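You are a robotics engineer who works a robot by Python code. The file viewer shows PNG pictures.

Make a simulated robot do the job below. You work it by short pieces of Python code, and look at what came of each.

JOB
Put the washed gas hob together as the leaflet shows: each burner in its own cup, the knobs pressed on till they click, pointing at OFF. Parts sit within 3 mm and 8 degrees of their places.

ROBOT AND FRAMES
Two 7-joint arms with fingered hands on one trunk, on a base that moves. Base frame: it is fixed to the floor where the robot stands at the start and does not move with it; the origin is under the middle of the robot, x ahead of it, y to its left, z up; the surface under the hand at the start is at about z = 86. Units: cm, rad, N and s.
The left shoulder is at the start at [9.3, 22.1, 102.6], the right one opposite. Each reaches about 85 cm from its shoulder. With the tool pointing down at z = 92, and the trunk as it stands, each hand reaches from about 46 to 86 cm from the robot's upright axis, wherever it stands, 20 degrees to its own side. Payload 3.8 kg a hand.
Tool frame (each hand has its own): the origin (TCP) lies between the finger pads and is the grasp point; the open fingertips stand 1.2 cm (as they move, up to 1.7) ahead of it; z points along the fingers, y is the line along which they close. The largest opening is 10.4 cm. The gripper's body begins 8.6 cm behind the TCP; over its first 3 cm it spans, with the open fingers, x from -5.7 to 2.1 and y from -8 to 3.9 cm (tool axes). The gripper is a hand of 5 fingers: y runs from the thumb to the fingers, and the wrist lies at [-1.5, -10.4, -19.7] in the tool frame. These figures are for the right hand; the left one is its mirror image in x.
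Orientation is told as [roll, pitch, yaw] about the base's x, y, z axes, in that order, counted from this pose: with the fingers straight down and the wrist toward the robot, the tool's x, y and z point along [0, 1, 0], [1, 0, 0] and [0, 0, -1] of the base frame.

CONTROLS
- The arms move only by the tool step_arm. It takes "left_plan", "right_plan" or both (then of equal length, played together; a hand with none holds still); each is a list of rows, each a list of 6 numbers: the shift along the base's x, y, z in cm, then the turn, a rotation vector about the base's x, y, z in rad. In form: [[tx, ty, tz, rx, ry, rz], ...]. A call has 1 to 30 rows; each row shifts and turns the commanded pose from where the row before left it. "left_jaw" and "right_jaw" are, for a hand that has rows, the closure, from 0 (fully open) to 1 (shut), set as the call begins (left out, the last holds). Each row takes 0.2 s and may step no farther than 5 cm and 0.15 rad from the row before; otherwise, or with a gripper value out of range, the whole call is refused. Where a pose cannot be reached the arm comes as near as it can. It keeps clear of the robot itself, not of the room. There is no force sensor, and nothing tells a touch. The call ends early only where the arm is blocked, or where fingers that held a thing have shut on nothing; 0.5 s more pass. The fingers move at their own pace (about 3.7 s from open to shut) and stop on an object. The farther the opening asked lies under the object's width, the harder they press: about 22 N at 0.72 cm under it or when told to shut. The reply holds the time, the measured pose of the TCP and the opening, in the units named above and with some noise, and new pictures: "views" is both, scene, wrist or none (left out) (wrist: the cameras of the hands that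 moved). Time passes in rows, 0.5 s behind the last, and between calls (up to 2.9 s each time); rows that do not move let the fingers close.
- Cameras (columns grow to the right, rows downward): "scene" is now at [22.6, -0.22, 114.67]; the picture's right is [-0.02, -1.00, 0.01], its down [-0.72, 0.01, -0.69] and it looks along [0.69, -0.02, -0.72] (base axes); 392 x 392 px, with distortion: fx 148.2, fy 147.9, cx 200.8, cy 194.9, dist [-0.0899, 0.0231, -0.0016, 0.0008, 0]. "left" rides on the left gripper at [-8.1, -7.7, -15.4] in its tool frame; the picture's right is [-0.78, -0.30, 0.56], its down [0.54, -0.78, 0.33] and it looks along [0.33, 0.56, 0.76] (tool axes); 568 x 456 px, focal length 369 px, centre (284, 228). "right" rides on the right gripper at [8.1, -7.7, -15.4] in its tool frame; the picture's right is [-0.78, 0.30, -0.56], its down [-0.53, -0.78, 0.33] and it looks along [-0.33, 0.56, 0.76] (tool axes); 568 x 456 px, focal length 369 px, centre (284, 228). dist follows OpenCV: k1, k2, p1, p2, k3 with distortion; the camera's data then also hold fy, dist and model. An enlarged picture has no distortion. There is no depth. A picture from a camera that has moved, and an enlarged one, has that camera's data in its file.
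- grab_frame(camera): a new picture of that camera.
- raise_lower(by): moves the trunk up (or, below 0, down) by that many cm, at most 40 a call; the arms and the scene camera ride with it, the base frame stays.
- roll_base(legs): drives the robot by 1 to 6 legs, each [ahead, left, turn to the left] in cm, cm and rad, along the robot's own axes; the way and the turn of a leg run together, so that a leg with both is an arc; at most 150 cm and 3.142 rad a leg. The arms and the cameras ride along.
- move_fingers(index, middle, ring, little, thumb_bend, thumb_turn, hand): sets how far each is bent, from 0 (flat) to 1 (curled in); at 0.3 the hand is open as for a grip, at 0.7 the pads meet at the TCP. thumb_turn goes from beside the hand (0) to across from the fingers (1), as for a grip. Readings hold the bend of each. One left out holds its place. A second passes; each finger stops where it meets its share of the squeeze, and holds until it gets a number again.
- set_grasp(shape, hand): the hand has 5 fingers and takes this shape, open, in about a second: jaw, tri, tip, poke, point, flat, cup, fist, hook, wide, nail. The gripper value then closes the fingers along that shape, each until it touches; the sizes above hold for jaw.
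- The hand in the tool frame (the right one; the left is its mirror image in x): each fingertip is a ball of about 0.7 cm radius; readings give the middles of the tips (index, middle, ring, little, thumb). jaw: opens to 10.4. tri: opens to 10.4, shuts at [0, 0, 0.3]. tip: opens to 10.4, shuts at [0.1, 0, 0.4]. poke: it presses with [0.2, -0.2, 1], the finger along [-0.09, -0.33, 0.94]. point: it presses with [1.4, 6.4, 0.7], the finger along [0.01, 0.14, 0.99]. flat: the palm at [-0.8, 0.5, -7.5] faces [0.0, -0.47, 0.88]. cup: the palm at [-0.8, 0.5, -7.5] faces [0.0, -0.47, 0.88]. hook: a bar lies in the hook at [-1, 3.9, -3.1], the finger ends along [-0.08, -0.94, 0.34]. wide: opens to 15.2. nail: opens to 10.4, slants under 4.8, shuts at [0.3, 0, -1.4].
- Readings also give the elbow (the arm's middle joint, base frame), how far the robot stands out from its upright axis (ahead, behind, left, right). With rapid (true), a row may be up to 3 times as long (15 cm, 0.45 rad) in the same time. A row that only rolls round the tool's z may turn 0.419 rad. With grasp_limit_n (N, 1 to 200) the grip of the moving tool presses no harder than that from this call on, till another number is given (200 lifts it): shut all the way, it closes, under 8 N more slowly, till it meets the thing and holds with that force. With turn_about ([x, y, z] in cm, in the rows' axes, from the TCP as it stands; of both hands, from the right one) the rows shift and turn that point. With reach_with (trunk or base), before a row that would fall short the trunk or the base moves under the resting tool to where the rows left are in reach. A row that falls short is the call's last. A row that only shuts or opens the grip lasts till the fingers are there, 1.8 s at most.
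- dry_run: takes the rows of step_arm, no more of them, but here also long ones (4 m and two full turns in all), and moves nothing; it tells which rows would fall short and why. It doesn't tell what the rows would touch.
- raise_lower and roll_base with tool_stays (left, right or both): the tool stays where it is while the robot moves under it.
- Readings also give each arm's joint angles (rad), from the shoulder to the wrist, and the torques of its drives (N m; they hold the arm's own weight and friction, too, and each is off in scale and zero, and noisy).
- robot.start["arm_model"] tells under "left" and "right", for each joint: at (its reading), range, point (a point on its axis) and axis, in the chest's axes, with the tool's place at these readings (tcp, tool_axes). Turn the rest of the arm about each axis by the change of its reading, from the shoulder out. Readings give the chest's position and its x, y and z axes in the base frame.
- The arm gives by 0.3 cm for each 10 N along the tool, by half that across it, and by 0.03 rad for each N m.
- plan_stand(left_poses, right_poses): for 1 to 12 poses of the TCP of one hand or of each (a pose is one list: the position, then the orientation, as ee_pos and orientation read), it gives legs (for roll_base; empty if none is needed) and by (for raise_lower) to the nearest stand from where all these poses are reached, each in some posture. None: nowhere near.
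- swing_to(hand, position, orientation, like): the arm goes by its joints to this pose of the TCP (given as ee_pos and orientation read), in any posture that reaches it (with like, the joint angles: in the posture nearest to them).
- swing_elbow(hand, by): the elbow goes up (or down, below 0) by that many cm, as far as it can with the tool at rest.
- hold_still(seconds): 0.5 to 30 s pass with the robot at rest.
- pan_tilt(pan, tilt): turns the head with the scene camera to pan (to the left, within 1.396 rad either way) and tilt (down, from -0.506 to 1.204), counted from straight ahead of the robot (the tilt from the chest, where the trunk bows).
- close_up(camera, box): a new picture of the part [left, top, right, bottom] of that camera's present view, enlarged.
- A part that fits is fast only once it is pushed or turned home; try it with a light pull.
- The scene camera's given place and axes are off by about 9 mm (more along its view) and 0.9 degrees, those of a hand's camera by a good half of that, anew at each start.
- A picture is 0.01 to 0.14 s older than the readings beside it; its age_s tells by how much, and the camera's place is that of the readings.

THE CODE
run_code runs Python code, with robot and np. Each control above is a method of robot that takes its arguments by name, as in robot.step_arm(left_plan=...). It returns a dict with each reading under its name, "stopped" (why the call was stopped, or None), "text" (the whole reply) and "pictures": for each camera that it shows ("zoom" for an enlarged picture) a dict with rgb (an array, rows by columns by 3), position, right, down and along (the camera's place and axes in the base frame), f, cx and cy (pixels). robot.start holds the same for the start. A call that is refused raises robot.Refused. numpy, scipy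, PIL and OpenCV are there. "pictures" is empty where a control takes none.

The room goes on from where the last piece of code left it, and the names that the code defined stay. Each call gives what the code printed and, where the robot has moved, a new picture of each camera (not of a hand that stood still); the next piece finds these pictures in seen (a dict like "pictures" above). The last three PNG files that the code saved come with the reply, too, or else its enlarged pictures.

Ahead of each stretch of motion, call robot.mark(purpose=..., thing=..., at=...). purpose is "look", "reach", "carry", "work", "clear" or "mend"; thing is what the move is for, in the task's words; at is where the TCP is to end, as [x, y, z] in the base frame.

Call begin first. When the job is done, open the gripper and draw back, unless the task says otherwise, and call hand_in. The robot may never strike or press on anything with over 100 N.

Request:
begin()

```text
The code runs in /workdir/runs/start0.
time: 0.0
left_ee_pos: [59.92, 4.29, 116.08]
left_orientation: [0.0, -0.001, 0.003]
left_finger_gap: 10.37
left_shape: jaw
left_bend: [0.3, 0.3, 0.3, 0.3, 0.3, 0.97]
left_fingertips: [[-0.66, 5.78, 0.27], [1.12, 5.84, 0.39], [2.81, 6.08, 0.04], [4.29, 5.69, -1.96], [-0.05, -5.89, 0.25]]
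left_joint angles: [2.101, 0.143, -0.782, 1.197, 0.859, -2.011, 0.721]
left_joint torques: [15.87, 1.92, 4.71, 2.65, -0.39, 0.73, -0.14]
left_elbow: [37.18, 24.52, 111.56]
right_ee_pos: [36.7, -46.09, 111.64]
right_orientation: [0.0, 0.0, 0.001]
right_finger_gap: 10.37
right_shape: jaw
right_bend: [0.3, 0.3, 0.3, 0.3, 0.3, 0.97]
right_fingertips: [[0.56, 5.78, 0.26], [-1.12, 5.88, 0.42], [-2.85, 5.92, -0.02], [-4.33, 5.66, -1.94], [-0.01, -5.93, 0.2]]
right_joint angles: [0.466, 1.478, 0.911, 1.85, 1.611, -2.011, 0.227]
right_joint torques: [3.99, 12.03, 4.17, -0.97, -0.21, 0.93, -0.01]
right_elbow: [10.8, -51.19, 102.64]
trunk travel left (down, up): [-12.0, 33.7]
robot x, y, heading: [-0.09, 0.1, 0.002]
stands out: [67.4, 31.6, 32.0, 57.3]
chest position: [5.5, -0.07, 103.66]
chest axes: [[0.9567, 0.0, -0.2912], [0.0, 1.0, 0.0001], [0.2912, -0.0001, 0.9567]]
head pan, tilt: [-0.019, 0.508]
at 0 s; pictures: scene, right, left
```

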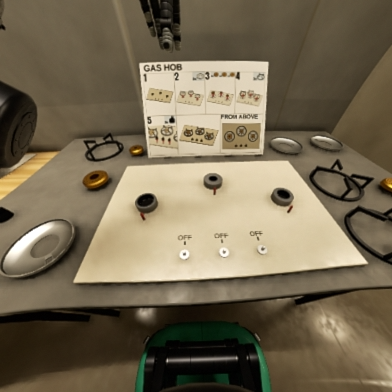

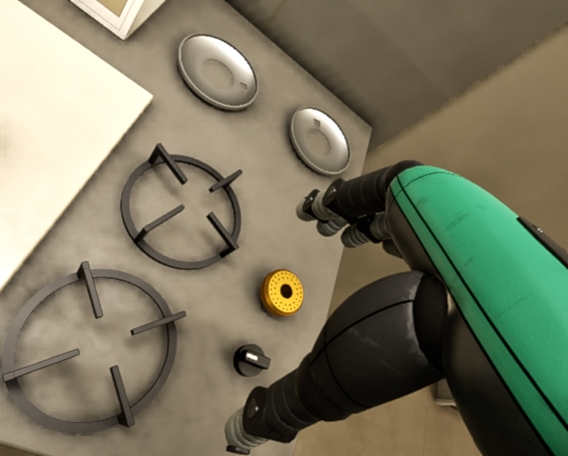

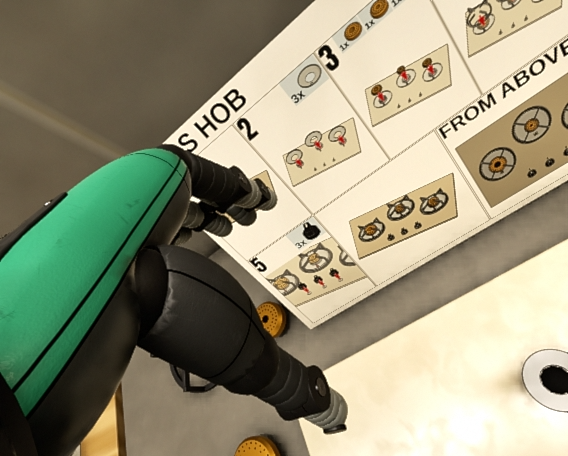

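```python
from PIL import Image
import cv2, json
print(robot.start.keys())
print(robot.start['arm_model'])
def save(p,name,scale=1):
    im=Image.fromarray(np.asarray(p['rgb']).astype(np.uint8))
    if scale!=1: im=im.resize((int(im.width*scale),int(im.height*scale)),Image.LANCZOS)
    im.save(name)
r=robot.close_up(camera='scene',box=[135,55,275,165])
print(r['text']); print({k:v for k,v in r['pictures']['zoom'].items() if k!='rgb'}, r['pictures']['zoom']['rgb'].shape)
save(r['pictures']['zoom'],'a.png',2)
for k,p in robot.start['pictures'].items(): print(k,{a:b for a,b in p.items() if a!='rgb'})
```

```text
dict_keys(['stopped', 'text', 'time', 'left_ee_pos', 'left_orientation', 'left_finger_gap', 'left_shape', 'left_bend', 'left_fingertips', 'left_joint angles', 'left_joint torques', 'left_elbow', 'right_ee_pos', 'right_orientation', 'right_finger_gap', 'right_shape', 'right_bend', 'right_fingertips', 'right_joint angles', 'right_joint torques', 'right_elbow', 'trunk travel left (down, up)', 'robot x, y, heading', 'stands out', 'chest position', 'chest axes', 'head pan, tilt', 'pictures', 'arm_model'])
{'left': {'at': [2.10085, 0.14312, -0.78121, 1.19799, 0.85923, -2.0101, 0.72047], 'range': [[-1.15192, 2.96706], [-0.40143, 2.56563], [-2.56563, 2.56563], [0.03491, 2.51327], [-2.86234, 2.86234], [-2.00713, 2.00713], [-3.00197, 3.00197]], 'point': [[3.96, 15.22, 0.02], [3.96, 22.12, 0.02], [11.44, 23.37, 4.4], [28.09, 24.23, 16.6], [31.33, 19.1, 25.66], [32.61, 5.79, 43.51], [37.05, 5.79, 40.27]], 'axis': [[0.0, -1.0, 0.0001], [-0.5059, 0.0001, 0.8626], [-0.8538, -0.1427, -0.5007], [0.4436, -0.7029, -0.5561], [-0.0571, 0.597, -0.8002], [-0.3877, -0.7519, -0.5333], [-0.8084, -0.0007, 0.5887]], 'slides': [False, False, False, False, False, False, False], 'tcp': [48.35, 4.3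, 27.68], 'tool_axes': [[-0.0009, 1.0, 0.0], [0.9566, 0.0009, 0.2913], [0.2913, 0.0002, -0.9566]]}, 'right': {'at': [0.46513, 1.47777, 0.91106, 1.85005, 1.61042, -2.0101, 0.22724], 'range': [[-1.15192, 2.96706], [-0.40143, 2.56563], [-2.56563, 2.56563], [0.03491, 2.51327], [-2.86234, 2.86234], [-2.00713, 2.00713], [-3.00197, 3.00197]], 'point': [[3.96, -15.2, 0.02], [3.96, -22.1, 0.02], [4.33, -30.82, -0.71], [5.75, -51.39, 0.49], [7.87, -52.14, 11.16], [11.79, -47.59, 32.64], [16.23, -47.59, 29.4]], 'axis': [[0.0, -1.0, 0.0001], [-0.8936, 0.0, -0.4489], [0.0417, -0.9957, -0.083], [-0.98, -0.0569, 0.1907], [0.1755, 0.2039, 0.9631], [0.1325, -0.9743, 0.1821], [0.8083, -0.0001, -0.5888]], 'slides': [False, False, False, False, False, False, False], 'tcp': [27.52, -46.1, 16.81], 'tool_axes': [[0.0001, 1.0, -0.0001], [0.9567, -0.0001, 0.2912], [0.2912, -0.0001, -0.9567]]}}
2.59 times; it has an f, cx and cy of its own
{'position': array([ 22.6 ,  -0.22, 114.67]), 'right': array([-0.0192, -0.9998,  0.0057]), 'down': array([-0.7202,  0.0098, -0.6937]), 'along': array([ 0.6935, -0.0174, -0.7202]), 'f': 384.1, 'cx': 184.5, 'cy': 430.6, 'age_s': 0.029} (392, 392, 3)
scene {'position': array([ 22.6 ,  -0.22, 114.67]), 'right': array([-0.0192, -0.9998,  0.0057]), 'down': array([-0.7202,  0.0098, -0.6937]), 'along': array([ 0.6935, -0.0174, -0.7202]), 'f': 148.2, 'cx': 200.8, 'cy': 194.9, 'fy': 147.9, 'dist': array([-0.0899,  0.0231, -0.0016,  0.0008,  0.    ]), 'model': 'radial', 'age_s': 0.029}
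right {'position': array([ 29.06, -37.83, 127.22]), 'right': array([ 0.297 , -0.776 ,  0.5565]), 'down': array([-0.7774, -0.5349, -0.331 ]), 'along': array([ 0.5545, -0.3343, -0.7621]), 'f': 368.7, 'cx': 284.0, 'cy': 228.0, 'age_s': 0.045}
left {'position': array([ 52.13,  -3.82, 131.49]), 'right': array([-0.2968, -0.7763, -0.5562]), 'down': array([-0.777 ,  0.5349, -0.332 ]), 'along': array([ 0.5552,  0.3335, -0.7619]), 'f': 368.7, 'cx': 284.0, 'cy': 228.0, 'age_s': 0.025}
at 0 s; pictures: a.png
```

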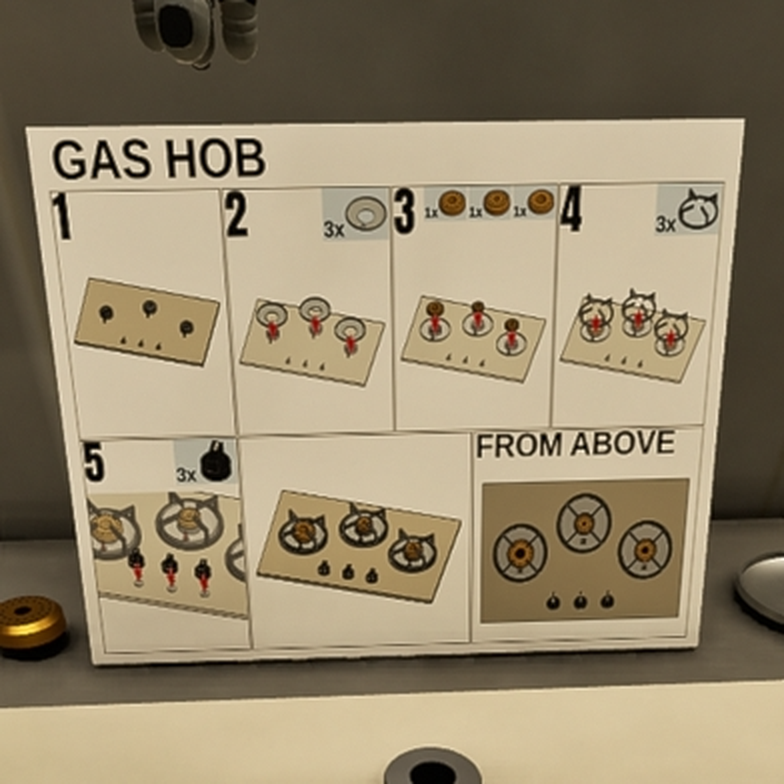

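```python
def zoom(cam,box,name=None,scale=2):
    r=robot.close_up(camera=cam,box=[float(b) for b in box])
    p=r['pictures']['zoom']
    if name: save(p,name,scale)
    return p
p1=zoom('left',[440,80,568,210],'a.png')
p2=zoom('scene',[216,112,268,160],'b.png')
p3=zoom('left',[340,160,470,265],'c.png')
```

```text
at 0 s; pictures: a.png, b.png, c.png
```

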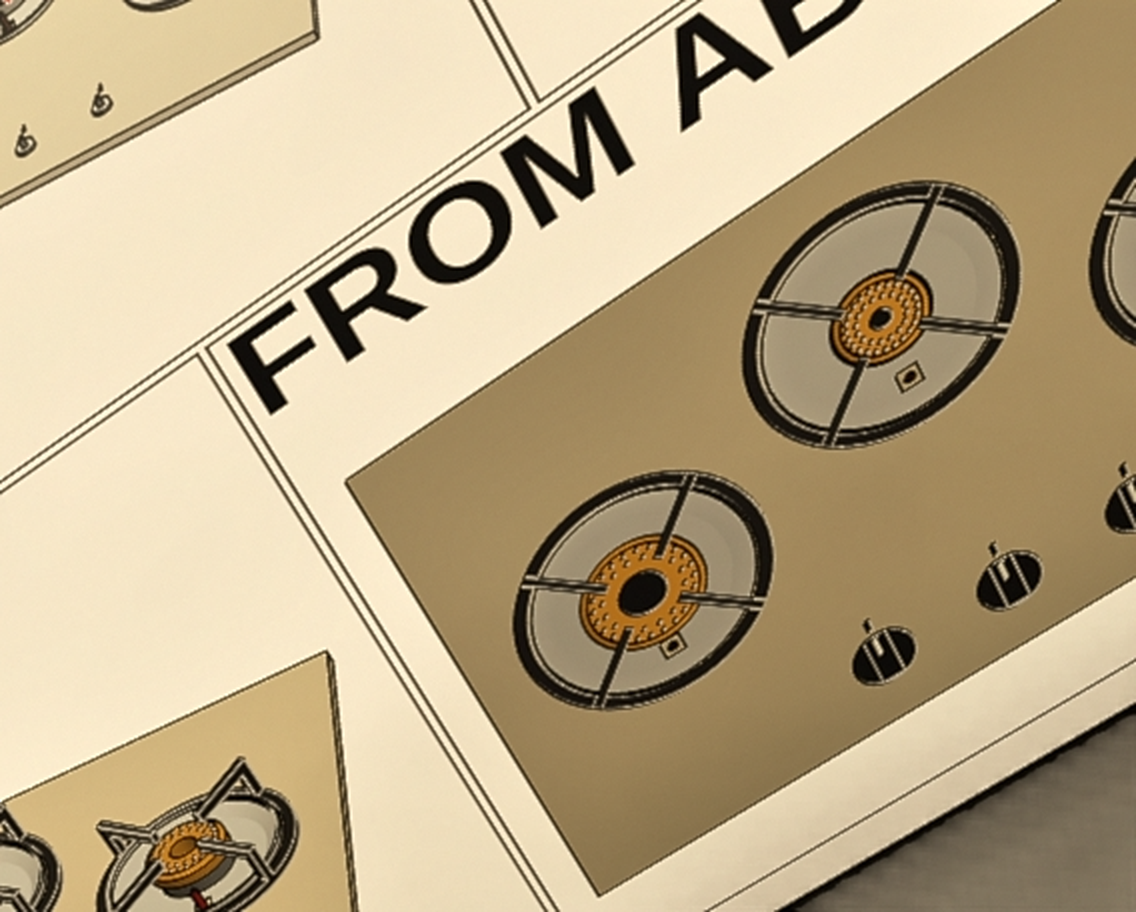

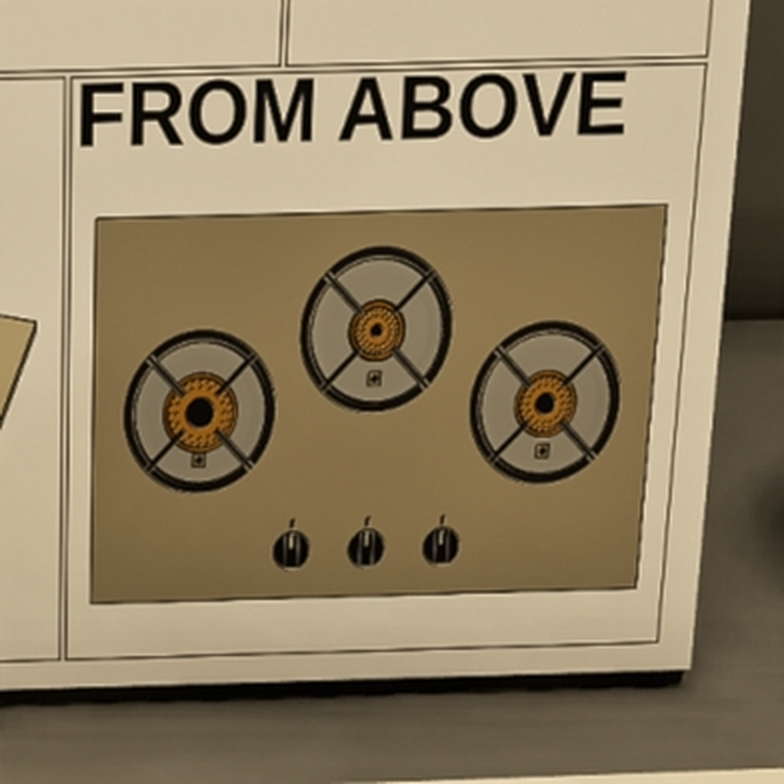

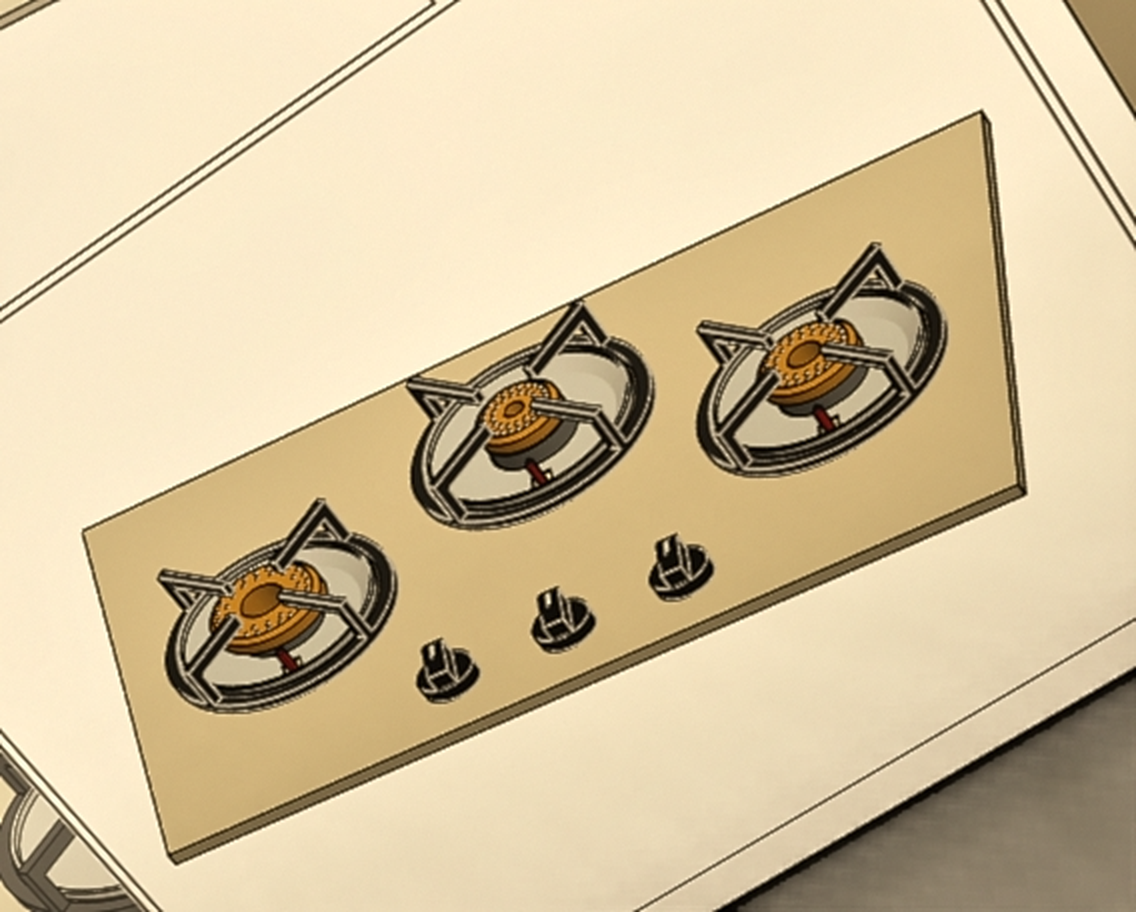

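```python
p1=zoom('left',[260,55,380,195],'a.png')
p2=zoom('left',[330,0,460,130],'b.png')
p3=zoom('left',[255,210,375,320],'c.png')
```

```text
at 0 s; pictures: a.png, b.png, c.png
```

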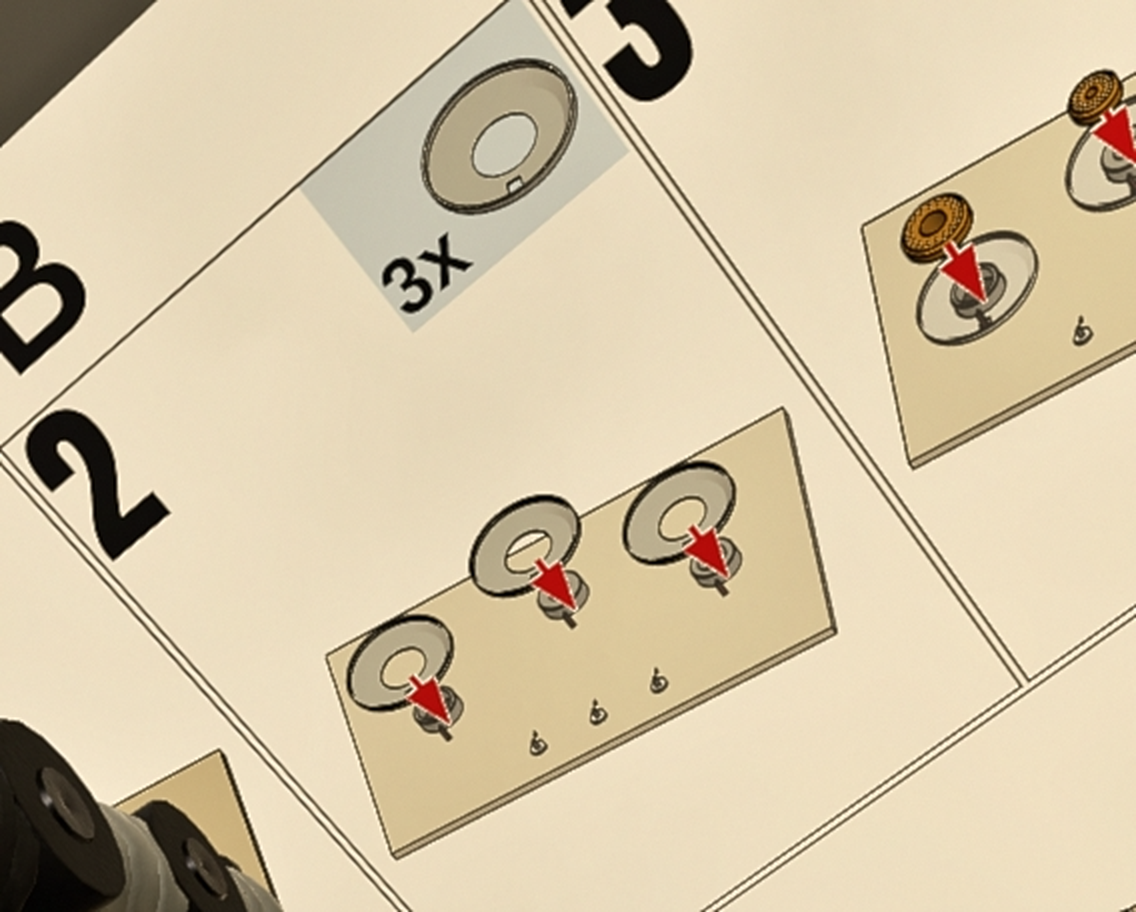

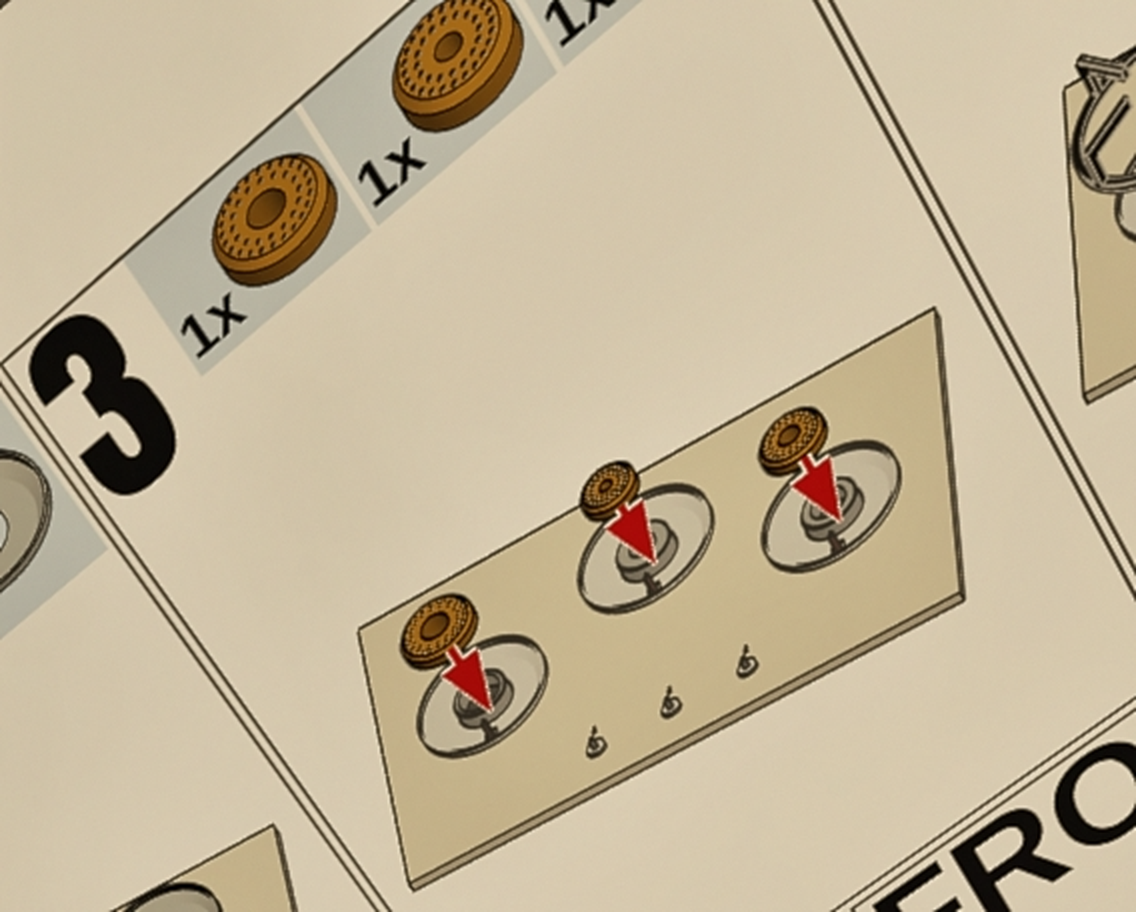

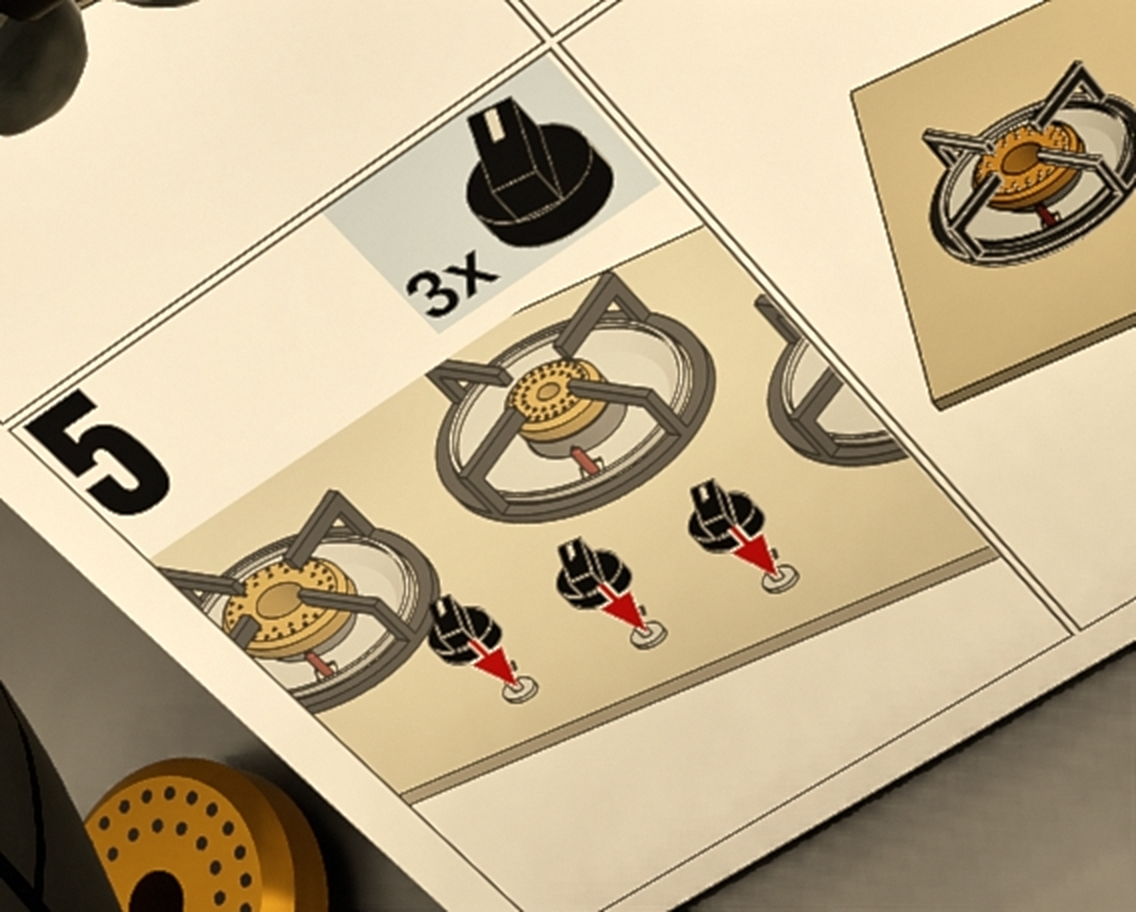

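```python
p1=zoom('scene',[120,150,310,290],'a.png',3)
p2=zoom('scene',[0,120,160,290],'b.png',3)
p3=zoom('scene',[250,120,392,280],'c.png',3)
```

```text
at 0 s; pictures: a.png, b.png, c.png
```

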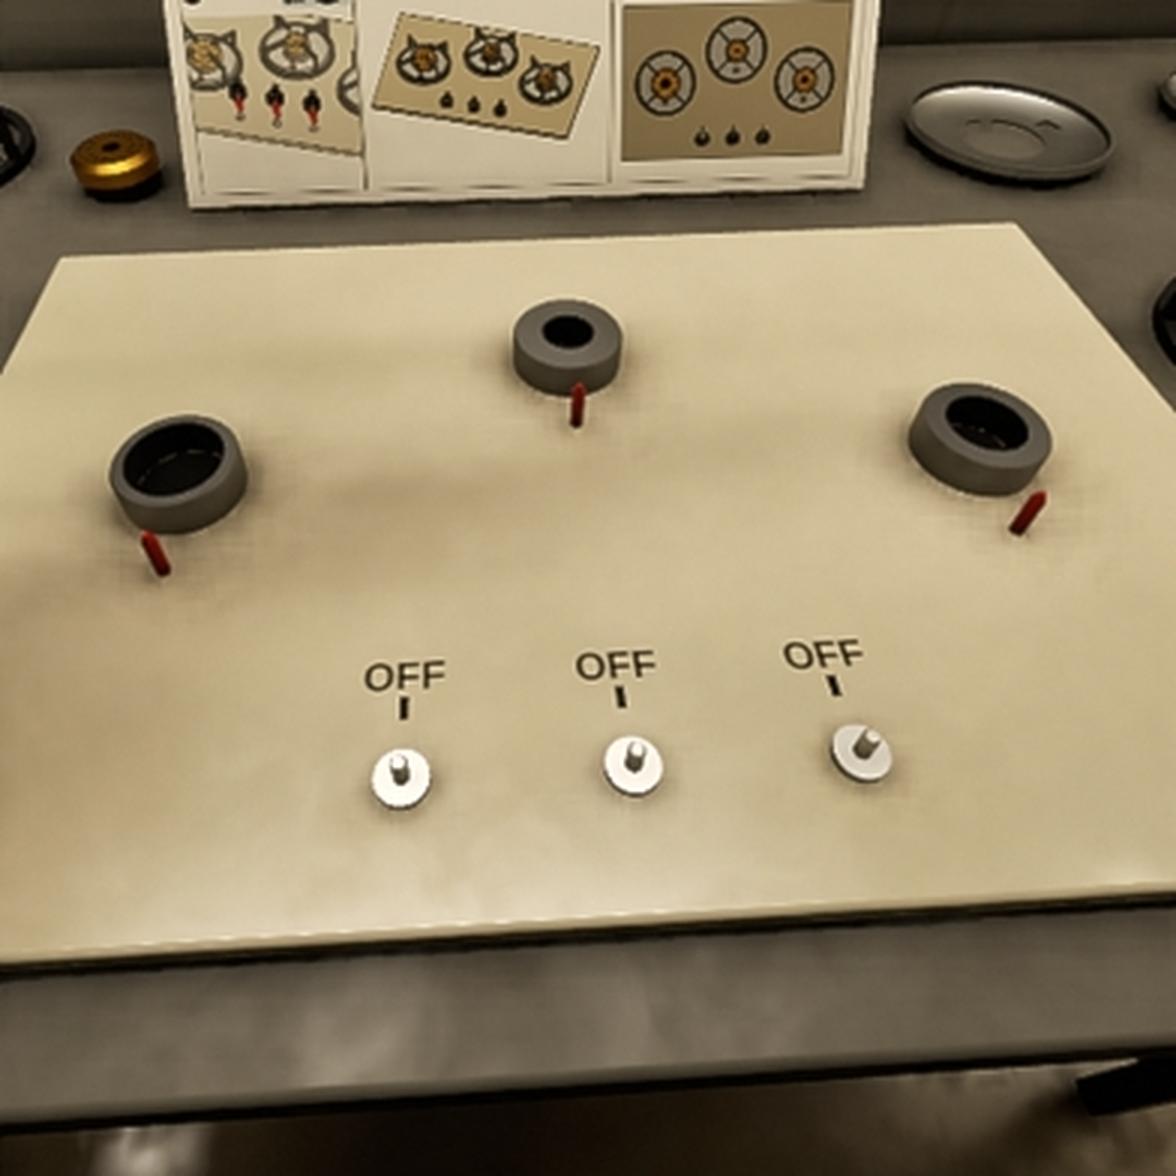

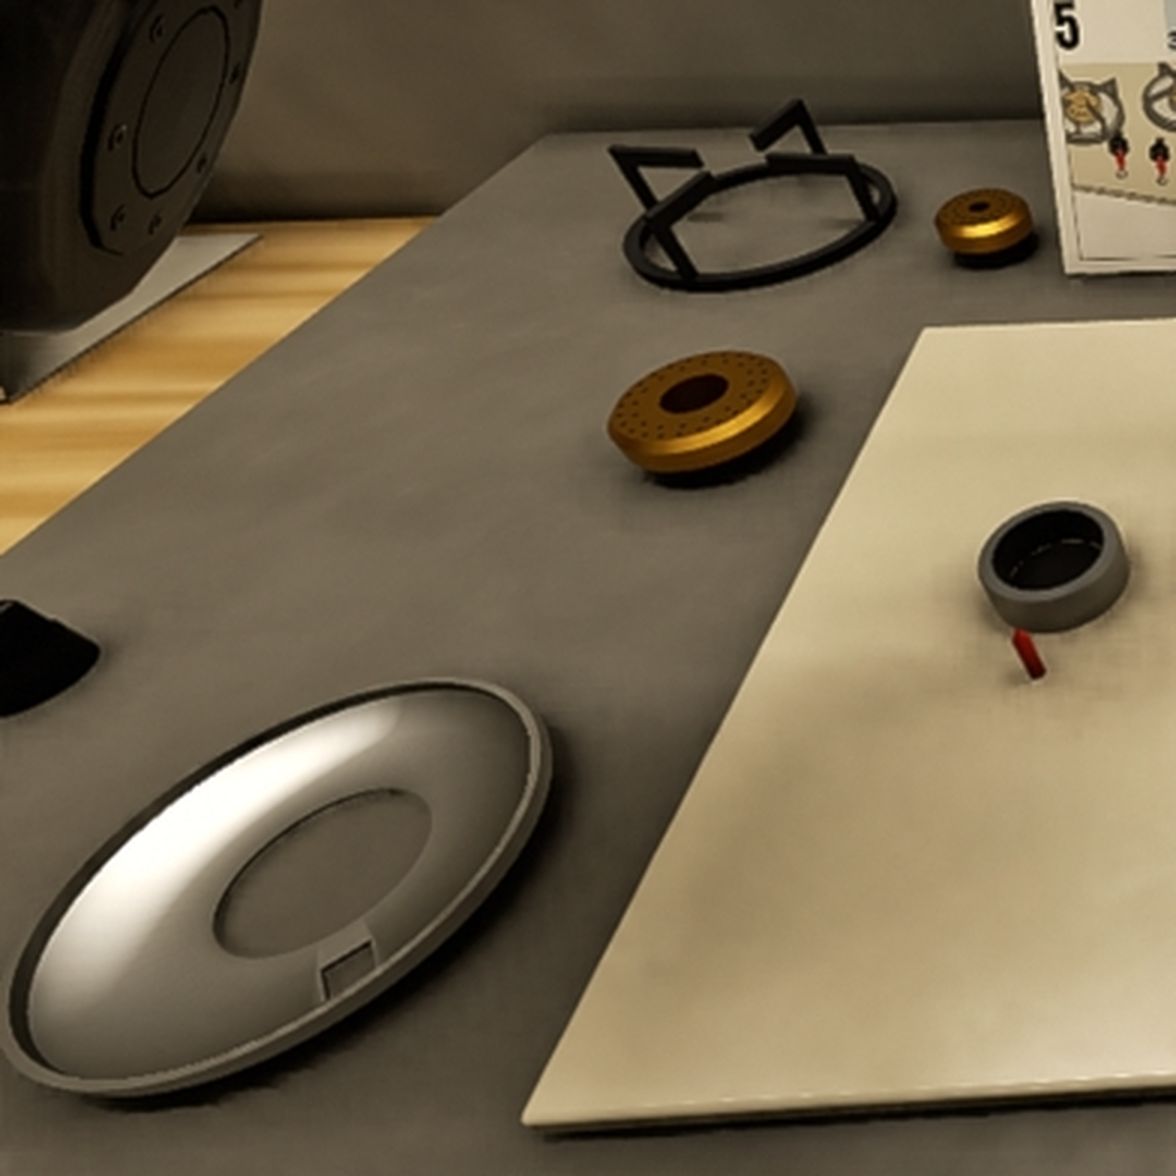

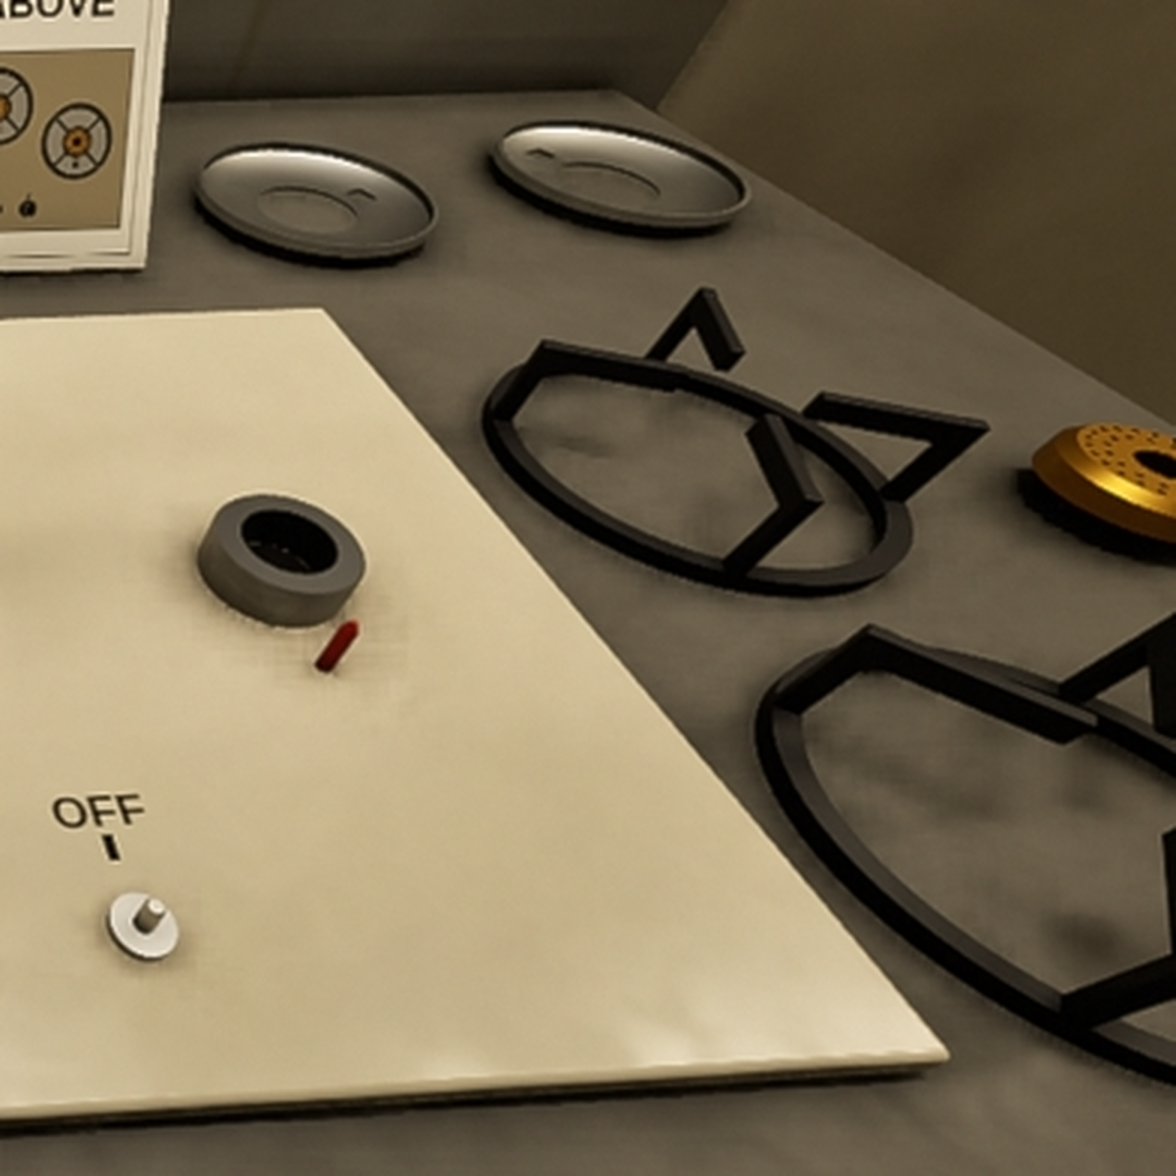

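```python
R0={}
R0['trays']=zoom('right',[165,20,365,185],'a.png')
R0['sup']=zoom('right',[110,135,260,280],'b.png')
R0['kb']=zoom('right',[200,260,340,385],'c.png')
```

```text
at 0 s; pictures: a.png, b.png, c.png
```

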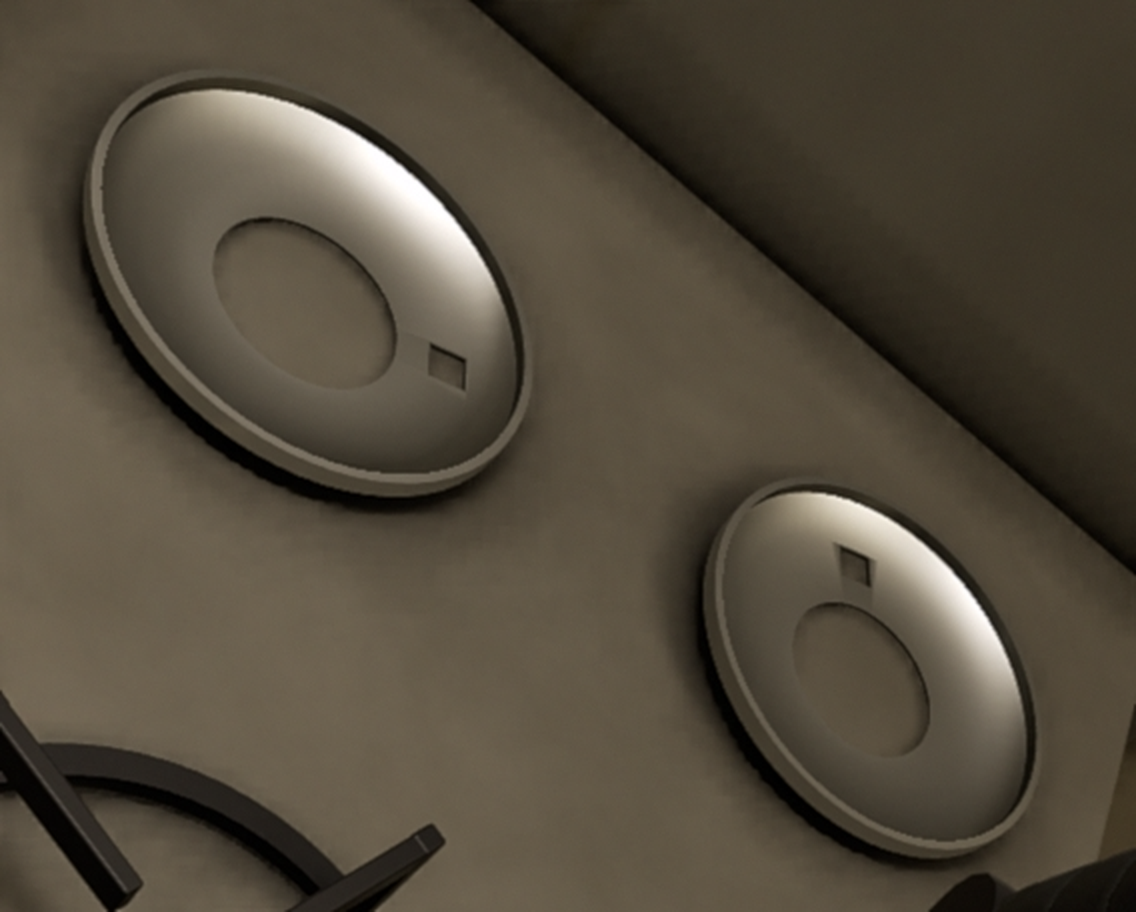

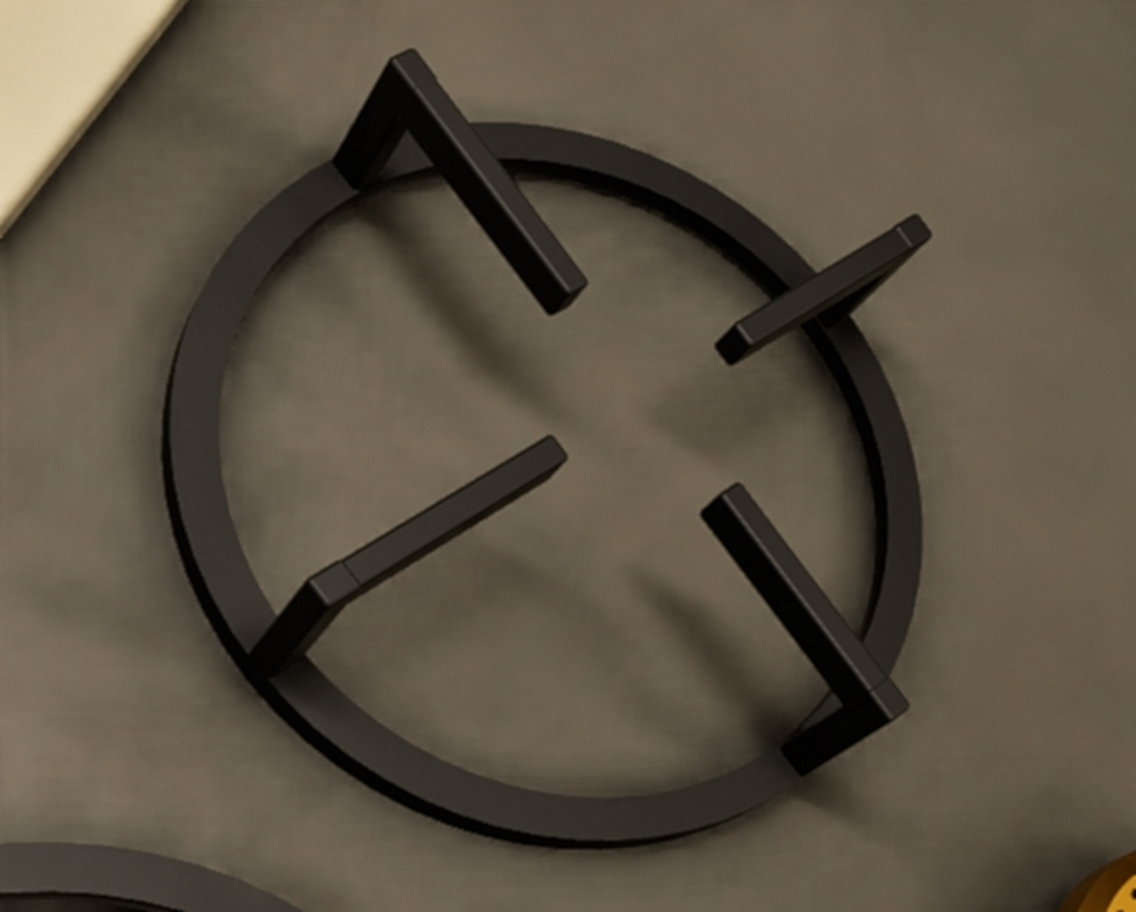

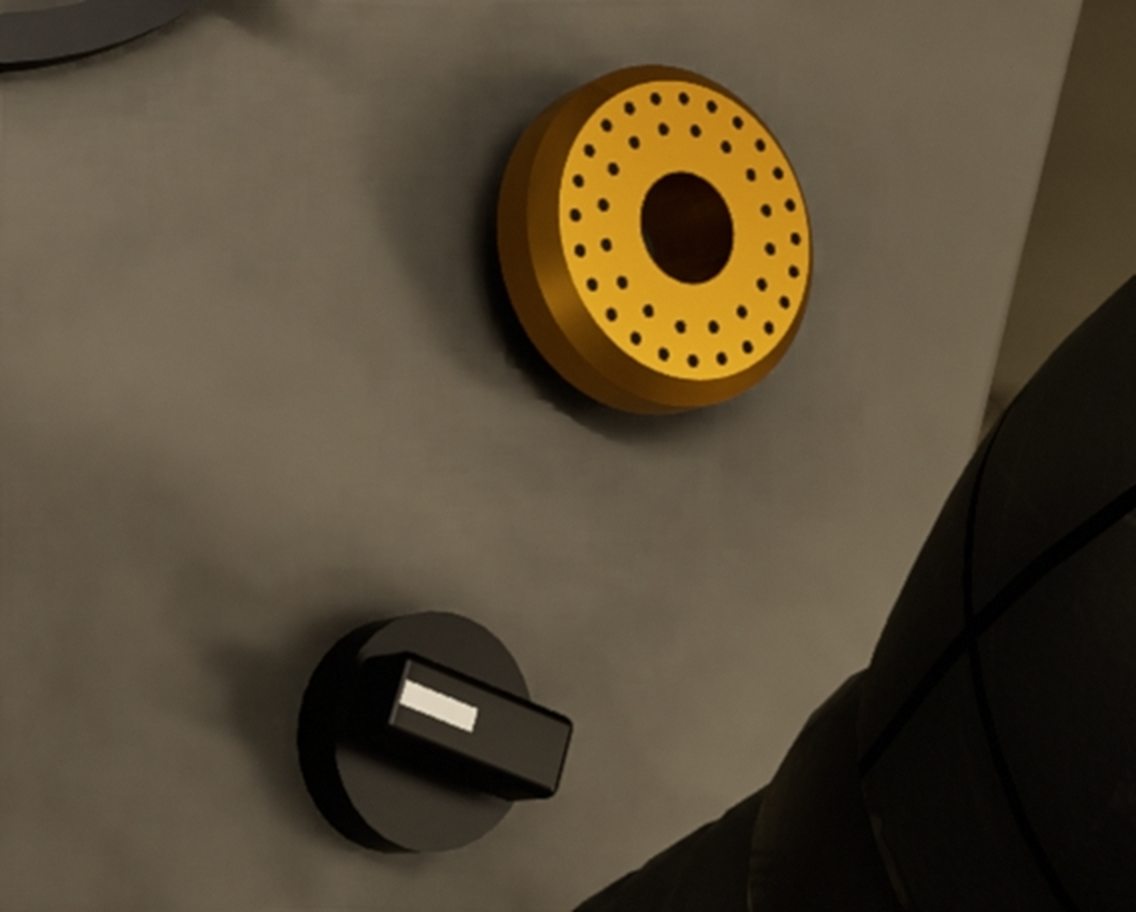

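```python
import pickle
def ray(p,u,v):
    if 'dist' in p:
        K=np.array([[p['f'],0,p['cx']],[0,p['fy'],p['cy']],[0,0,1]])
        x,y=cv2.undistortPointsIter(np.array([[[u,v]]],float),K,np.array(p['dist']),None,None,(cv2.TERM_CRITERIA_COUNT|cv2.TERM_CRITERIA_EPS,100,1e-9))[0,0]
    else:
        x=(u-p['cx'])/p['f']; y=(v-p['cy'])/p['f']
    d=np.array(p['right'])*x+np.array(p['down'])*y+np.array(p['along'])
    return np.array(p['position'],float),d/np.linalg.norm(d)
def onz(p,u,v,z):
    o,d=ray(p,u,v); return o+d*(z-o[2])/d[2]
def proj(p,P):
    P=np.atleast_2d(np.asarray(P,float)); q=P-np.array(p['position'])
    Rm=np.array([p['right'],p['down'],p['along']]); c=q@Rm.T
    x=c[:,0]/c[:,2]; y=c[:,1]/c[:,2]
    if 'dist' in p:
        k1,k2,p1,p2,k3=p['dist']; r2=x*x+y*y; s=1+k1*r2+k2*r2**2+k3*r2**3
        xd=x*s+2*p1*x*y+p2*(r2+2*x*x); yd=y*s+p1*(r2+2*y*y)+2*p2*x*y
        return np.c_[xd*p['f']+p['cx'],yd*p['fy']+p['cy']]
    return np.c_[x*p['f']+p['cx'],y*p['f']+p['cy']]
def tri(obs):
    A=np.zeros((3,3));b=np.zeros(3);rs=[ray(*o) for o in obs]
    for o,d in rs:
        M=np.eye(3)-np.outer(d,d);A+=M;b+=M@o
    X=np.linalg.solve(A,b)
    return X,[round(float(np.linalg.norm(np.cross(X-o,d))),2) for o,d in rs]
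def top(p,x0,x1,y0,y1,z,res=20,grid=5,name=None):
    # top view: up=+x, left=+y
    xs=x1-(np.arange(int((x1-x0)*res))+.5)/res; ys=y1-(np.arange(int((y1-y0)*res))+.5)/res
    X,Y=np.meshgrid(xs,ys,indexing='ij')
    uv=proj(p,np.c_[X.ravel(),Y.ravel(),np.full(X.size,z)])-0.5
    im=cv2.remap(np.asarray(p['rgb']).astype(np.uint8),uv[:,0].reshape(X.shape).astype(np.float32),uv[:,1].reshape(X.shape).astype(np.float32),cv2.INTER_CUBIC)
    if grid:
        ov=im.copy()
        for x in np.arange(np.ceil(x0/grid)*grid,x1,grid):
            r=int(round((x1-x)*res)); cv2.line(ov,(0,r),(im.shape[1],r),(0,255,255),1); cv2.putText(im,'%g'%x,(2,r-2),0,0.45,(0,255,255),1); cv2.putText(ov,'%g'%x,(2,r-2),0,0.45,(0,255,255),1)
        for y in np.arange(np.ceil(y0/grid)*grid,y1,grid):
            c=int(round((y1-y)*res)); cv2.line(ov,(c,0),(c,im.shape[0]),(0,255,255),1); cv2.putText(im,'%g'%y,(c+2,12),0,0.45,(0,255,255),1);cv2.putText(ov,'%g'%y,(c+2,12),0,0.45,(0,255,255),1)
        im=cv2.addWeighted(im,0.65,ov,0.35,0)
    if name: Image.fromarray(im).save(name)
    return im
S0={}
S0['full']=robot.grab_frame(camera='scene')['pictures']['scene']
for k,b in dict(cupL=[115,175,180,240],cupM=[180,152,245,217],cupR=[250,168,315,233],sp1=[168,215,233,280],sp2=[210,212,275,277],cFL=[45,250,110,315],cFR=[327,232,392,297],cBL=[80,130,150,200],cBR=[255,125,325,195],hob=[60,60,380,380],trayL=[0,205,85,290]).items():
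    S0[k]=zoom('scene',b)
R0['full']=robot.grab_frame(camera='right')['pictures']['right']
R0['corner']=zoom('right',[90,0,210,120])
R0['sup2']=zoom('right',[0,250,200,450])
L0={'full':robot.grab_frame(camera='left')['pictures']['left']}
L0['corner']=zoom('left',[240,290,380,400])
L0['cup']=zoom('left',[473,335,568,425])
save(S0['sp1'],'a.png',3); save(S0['cupL'],'b.png',3); save(S0['trayL'],'c.png',3)
```

```text
at 0 s; pictures: a.png, b.png, c.png
```

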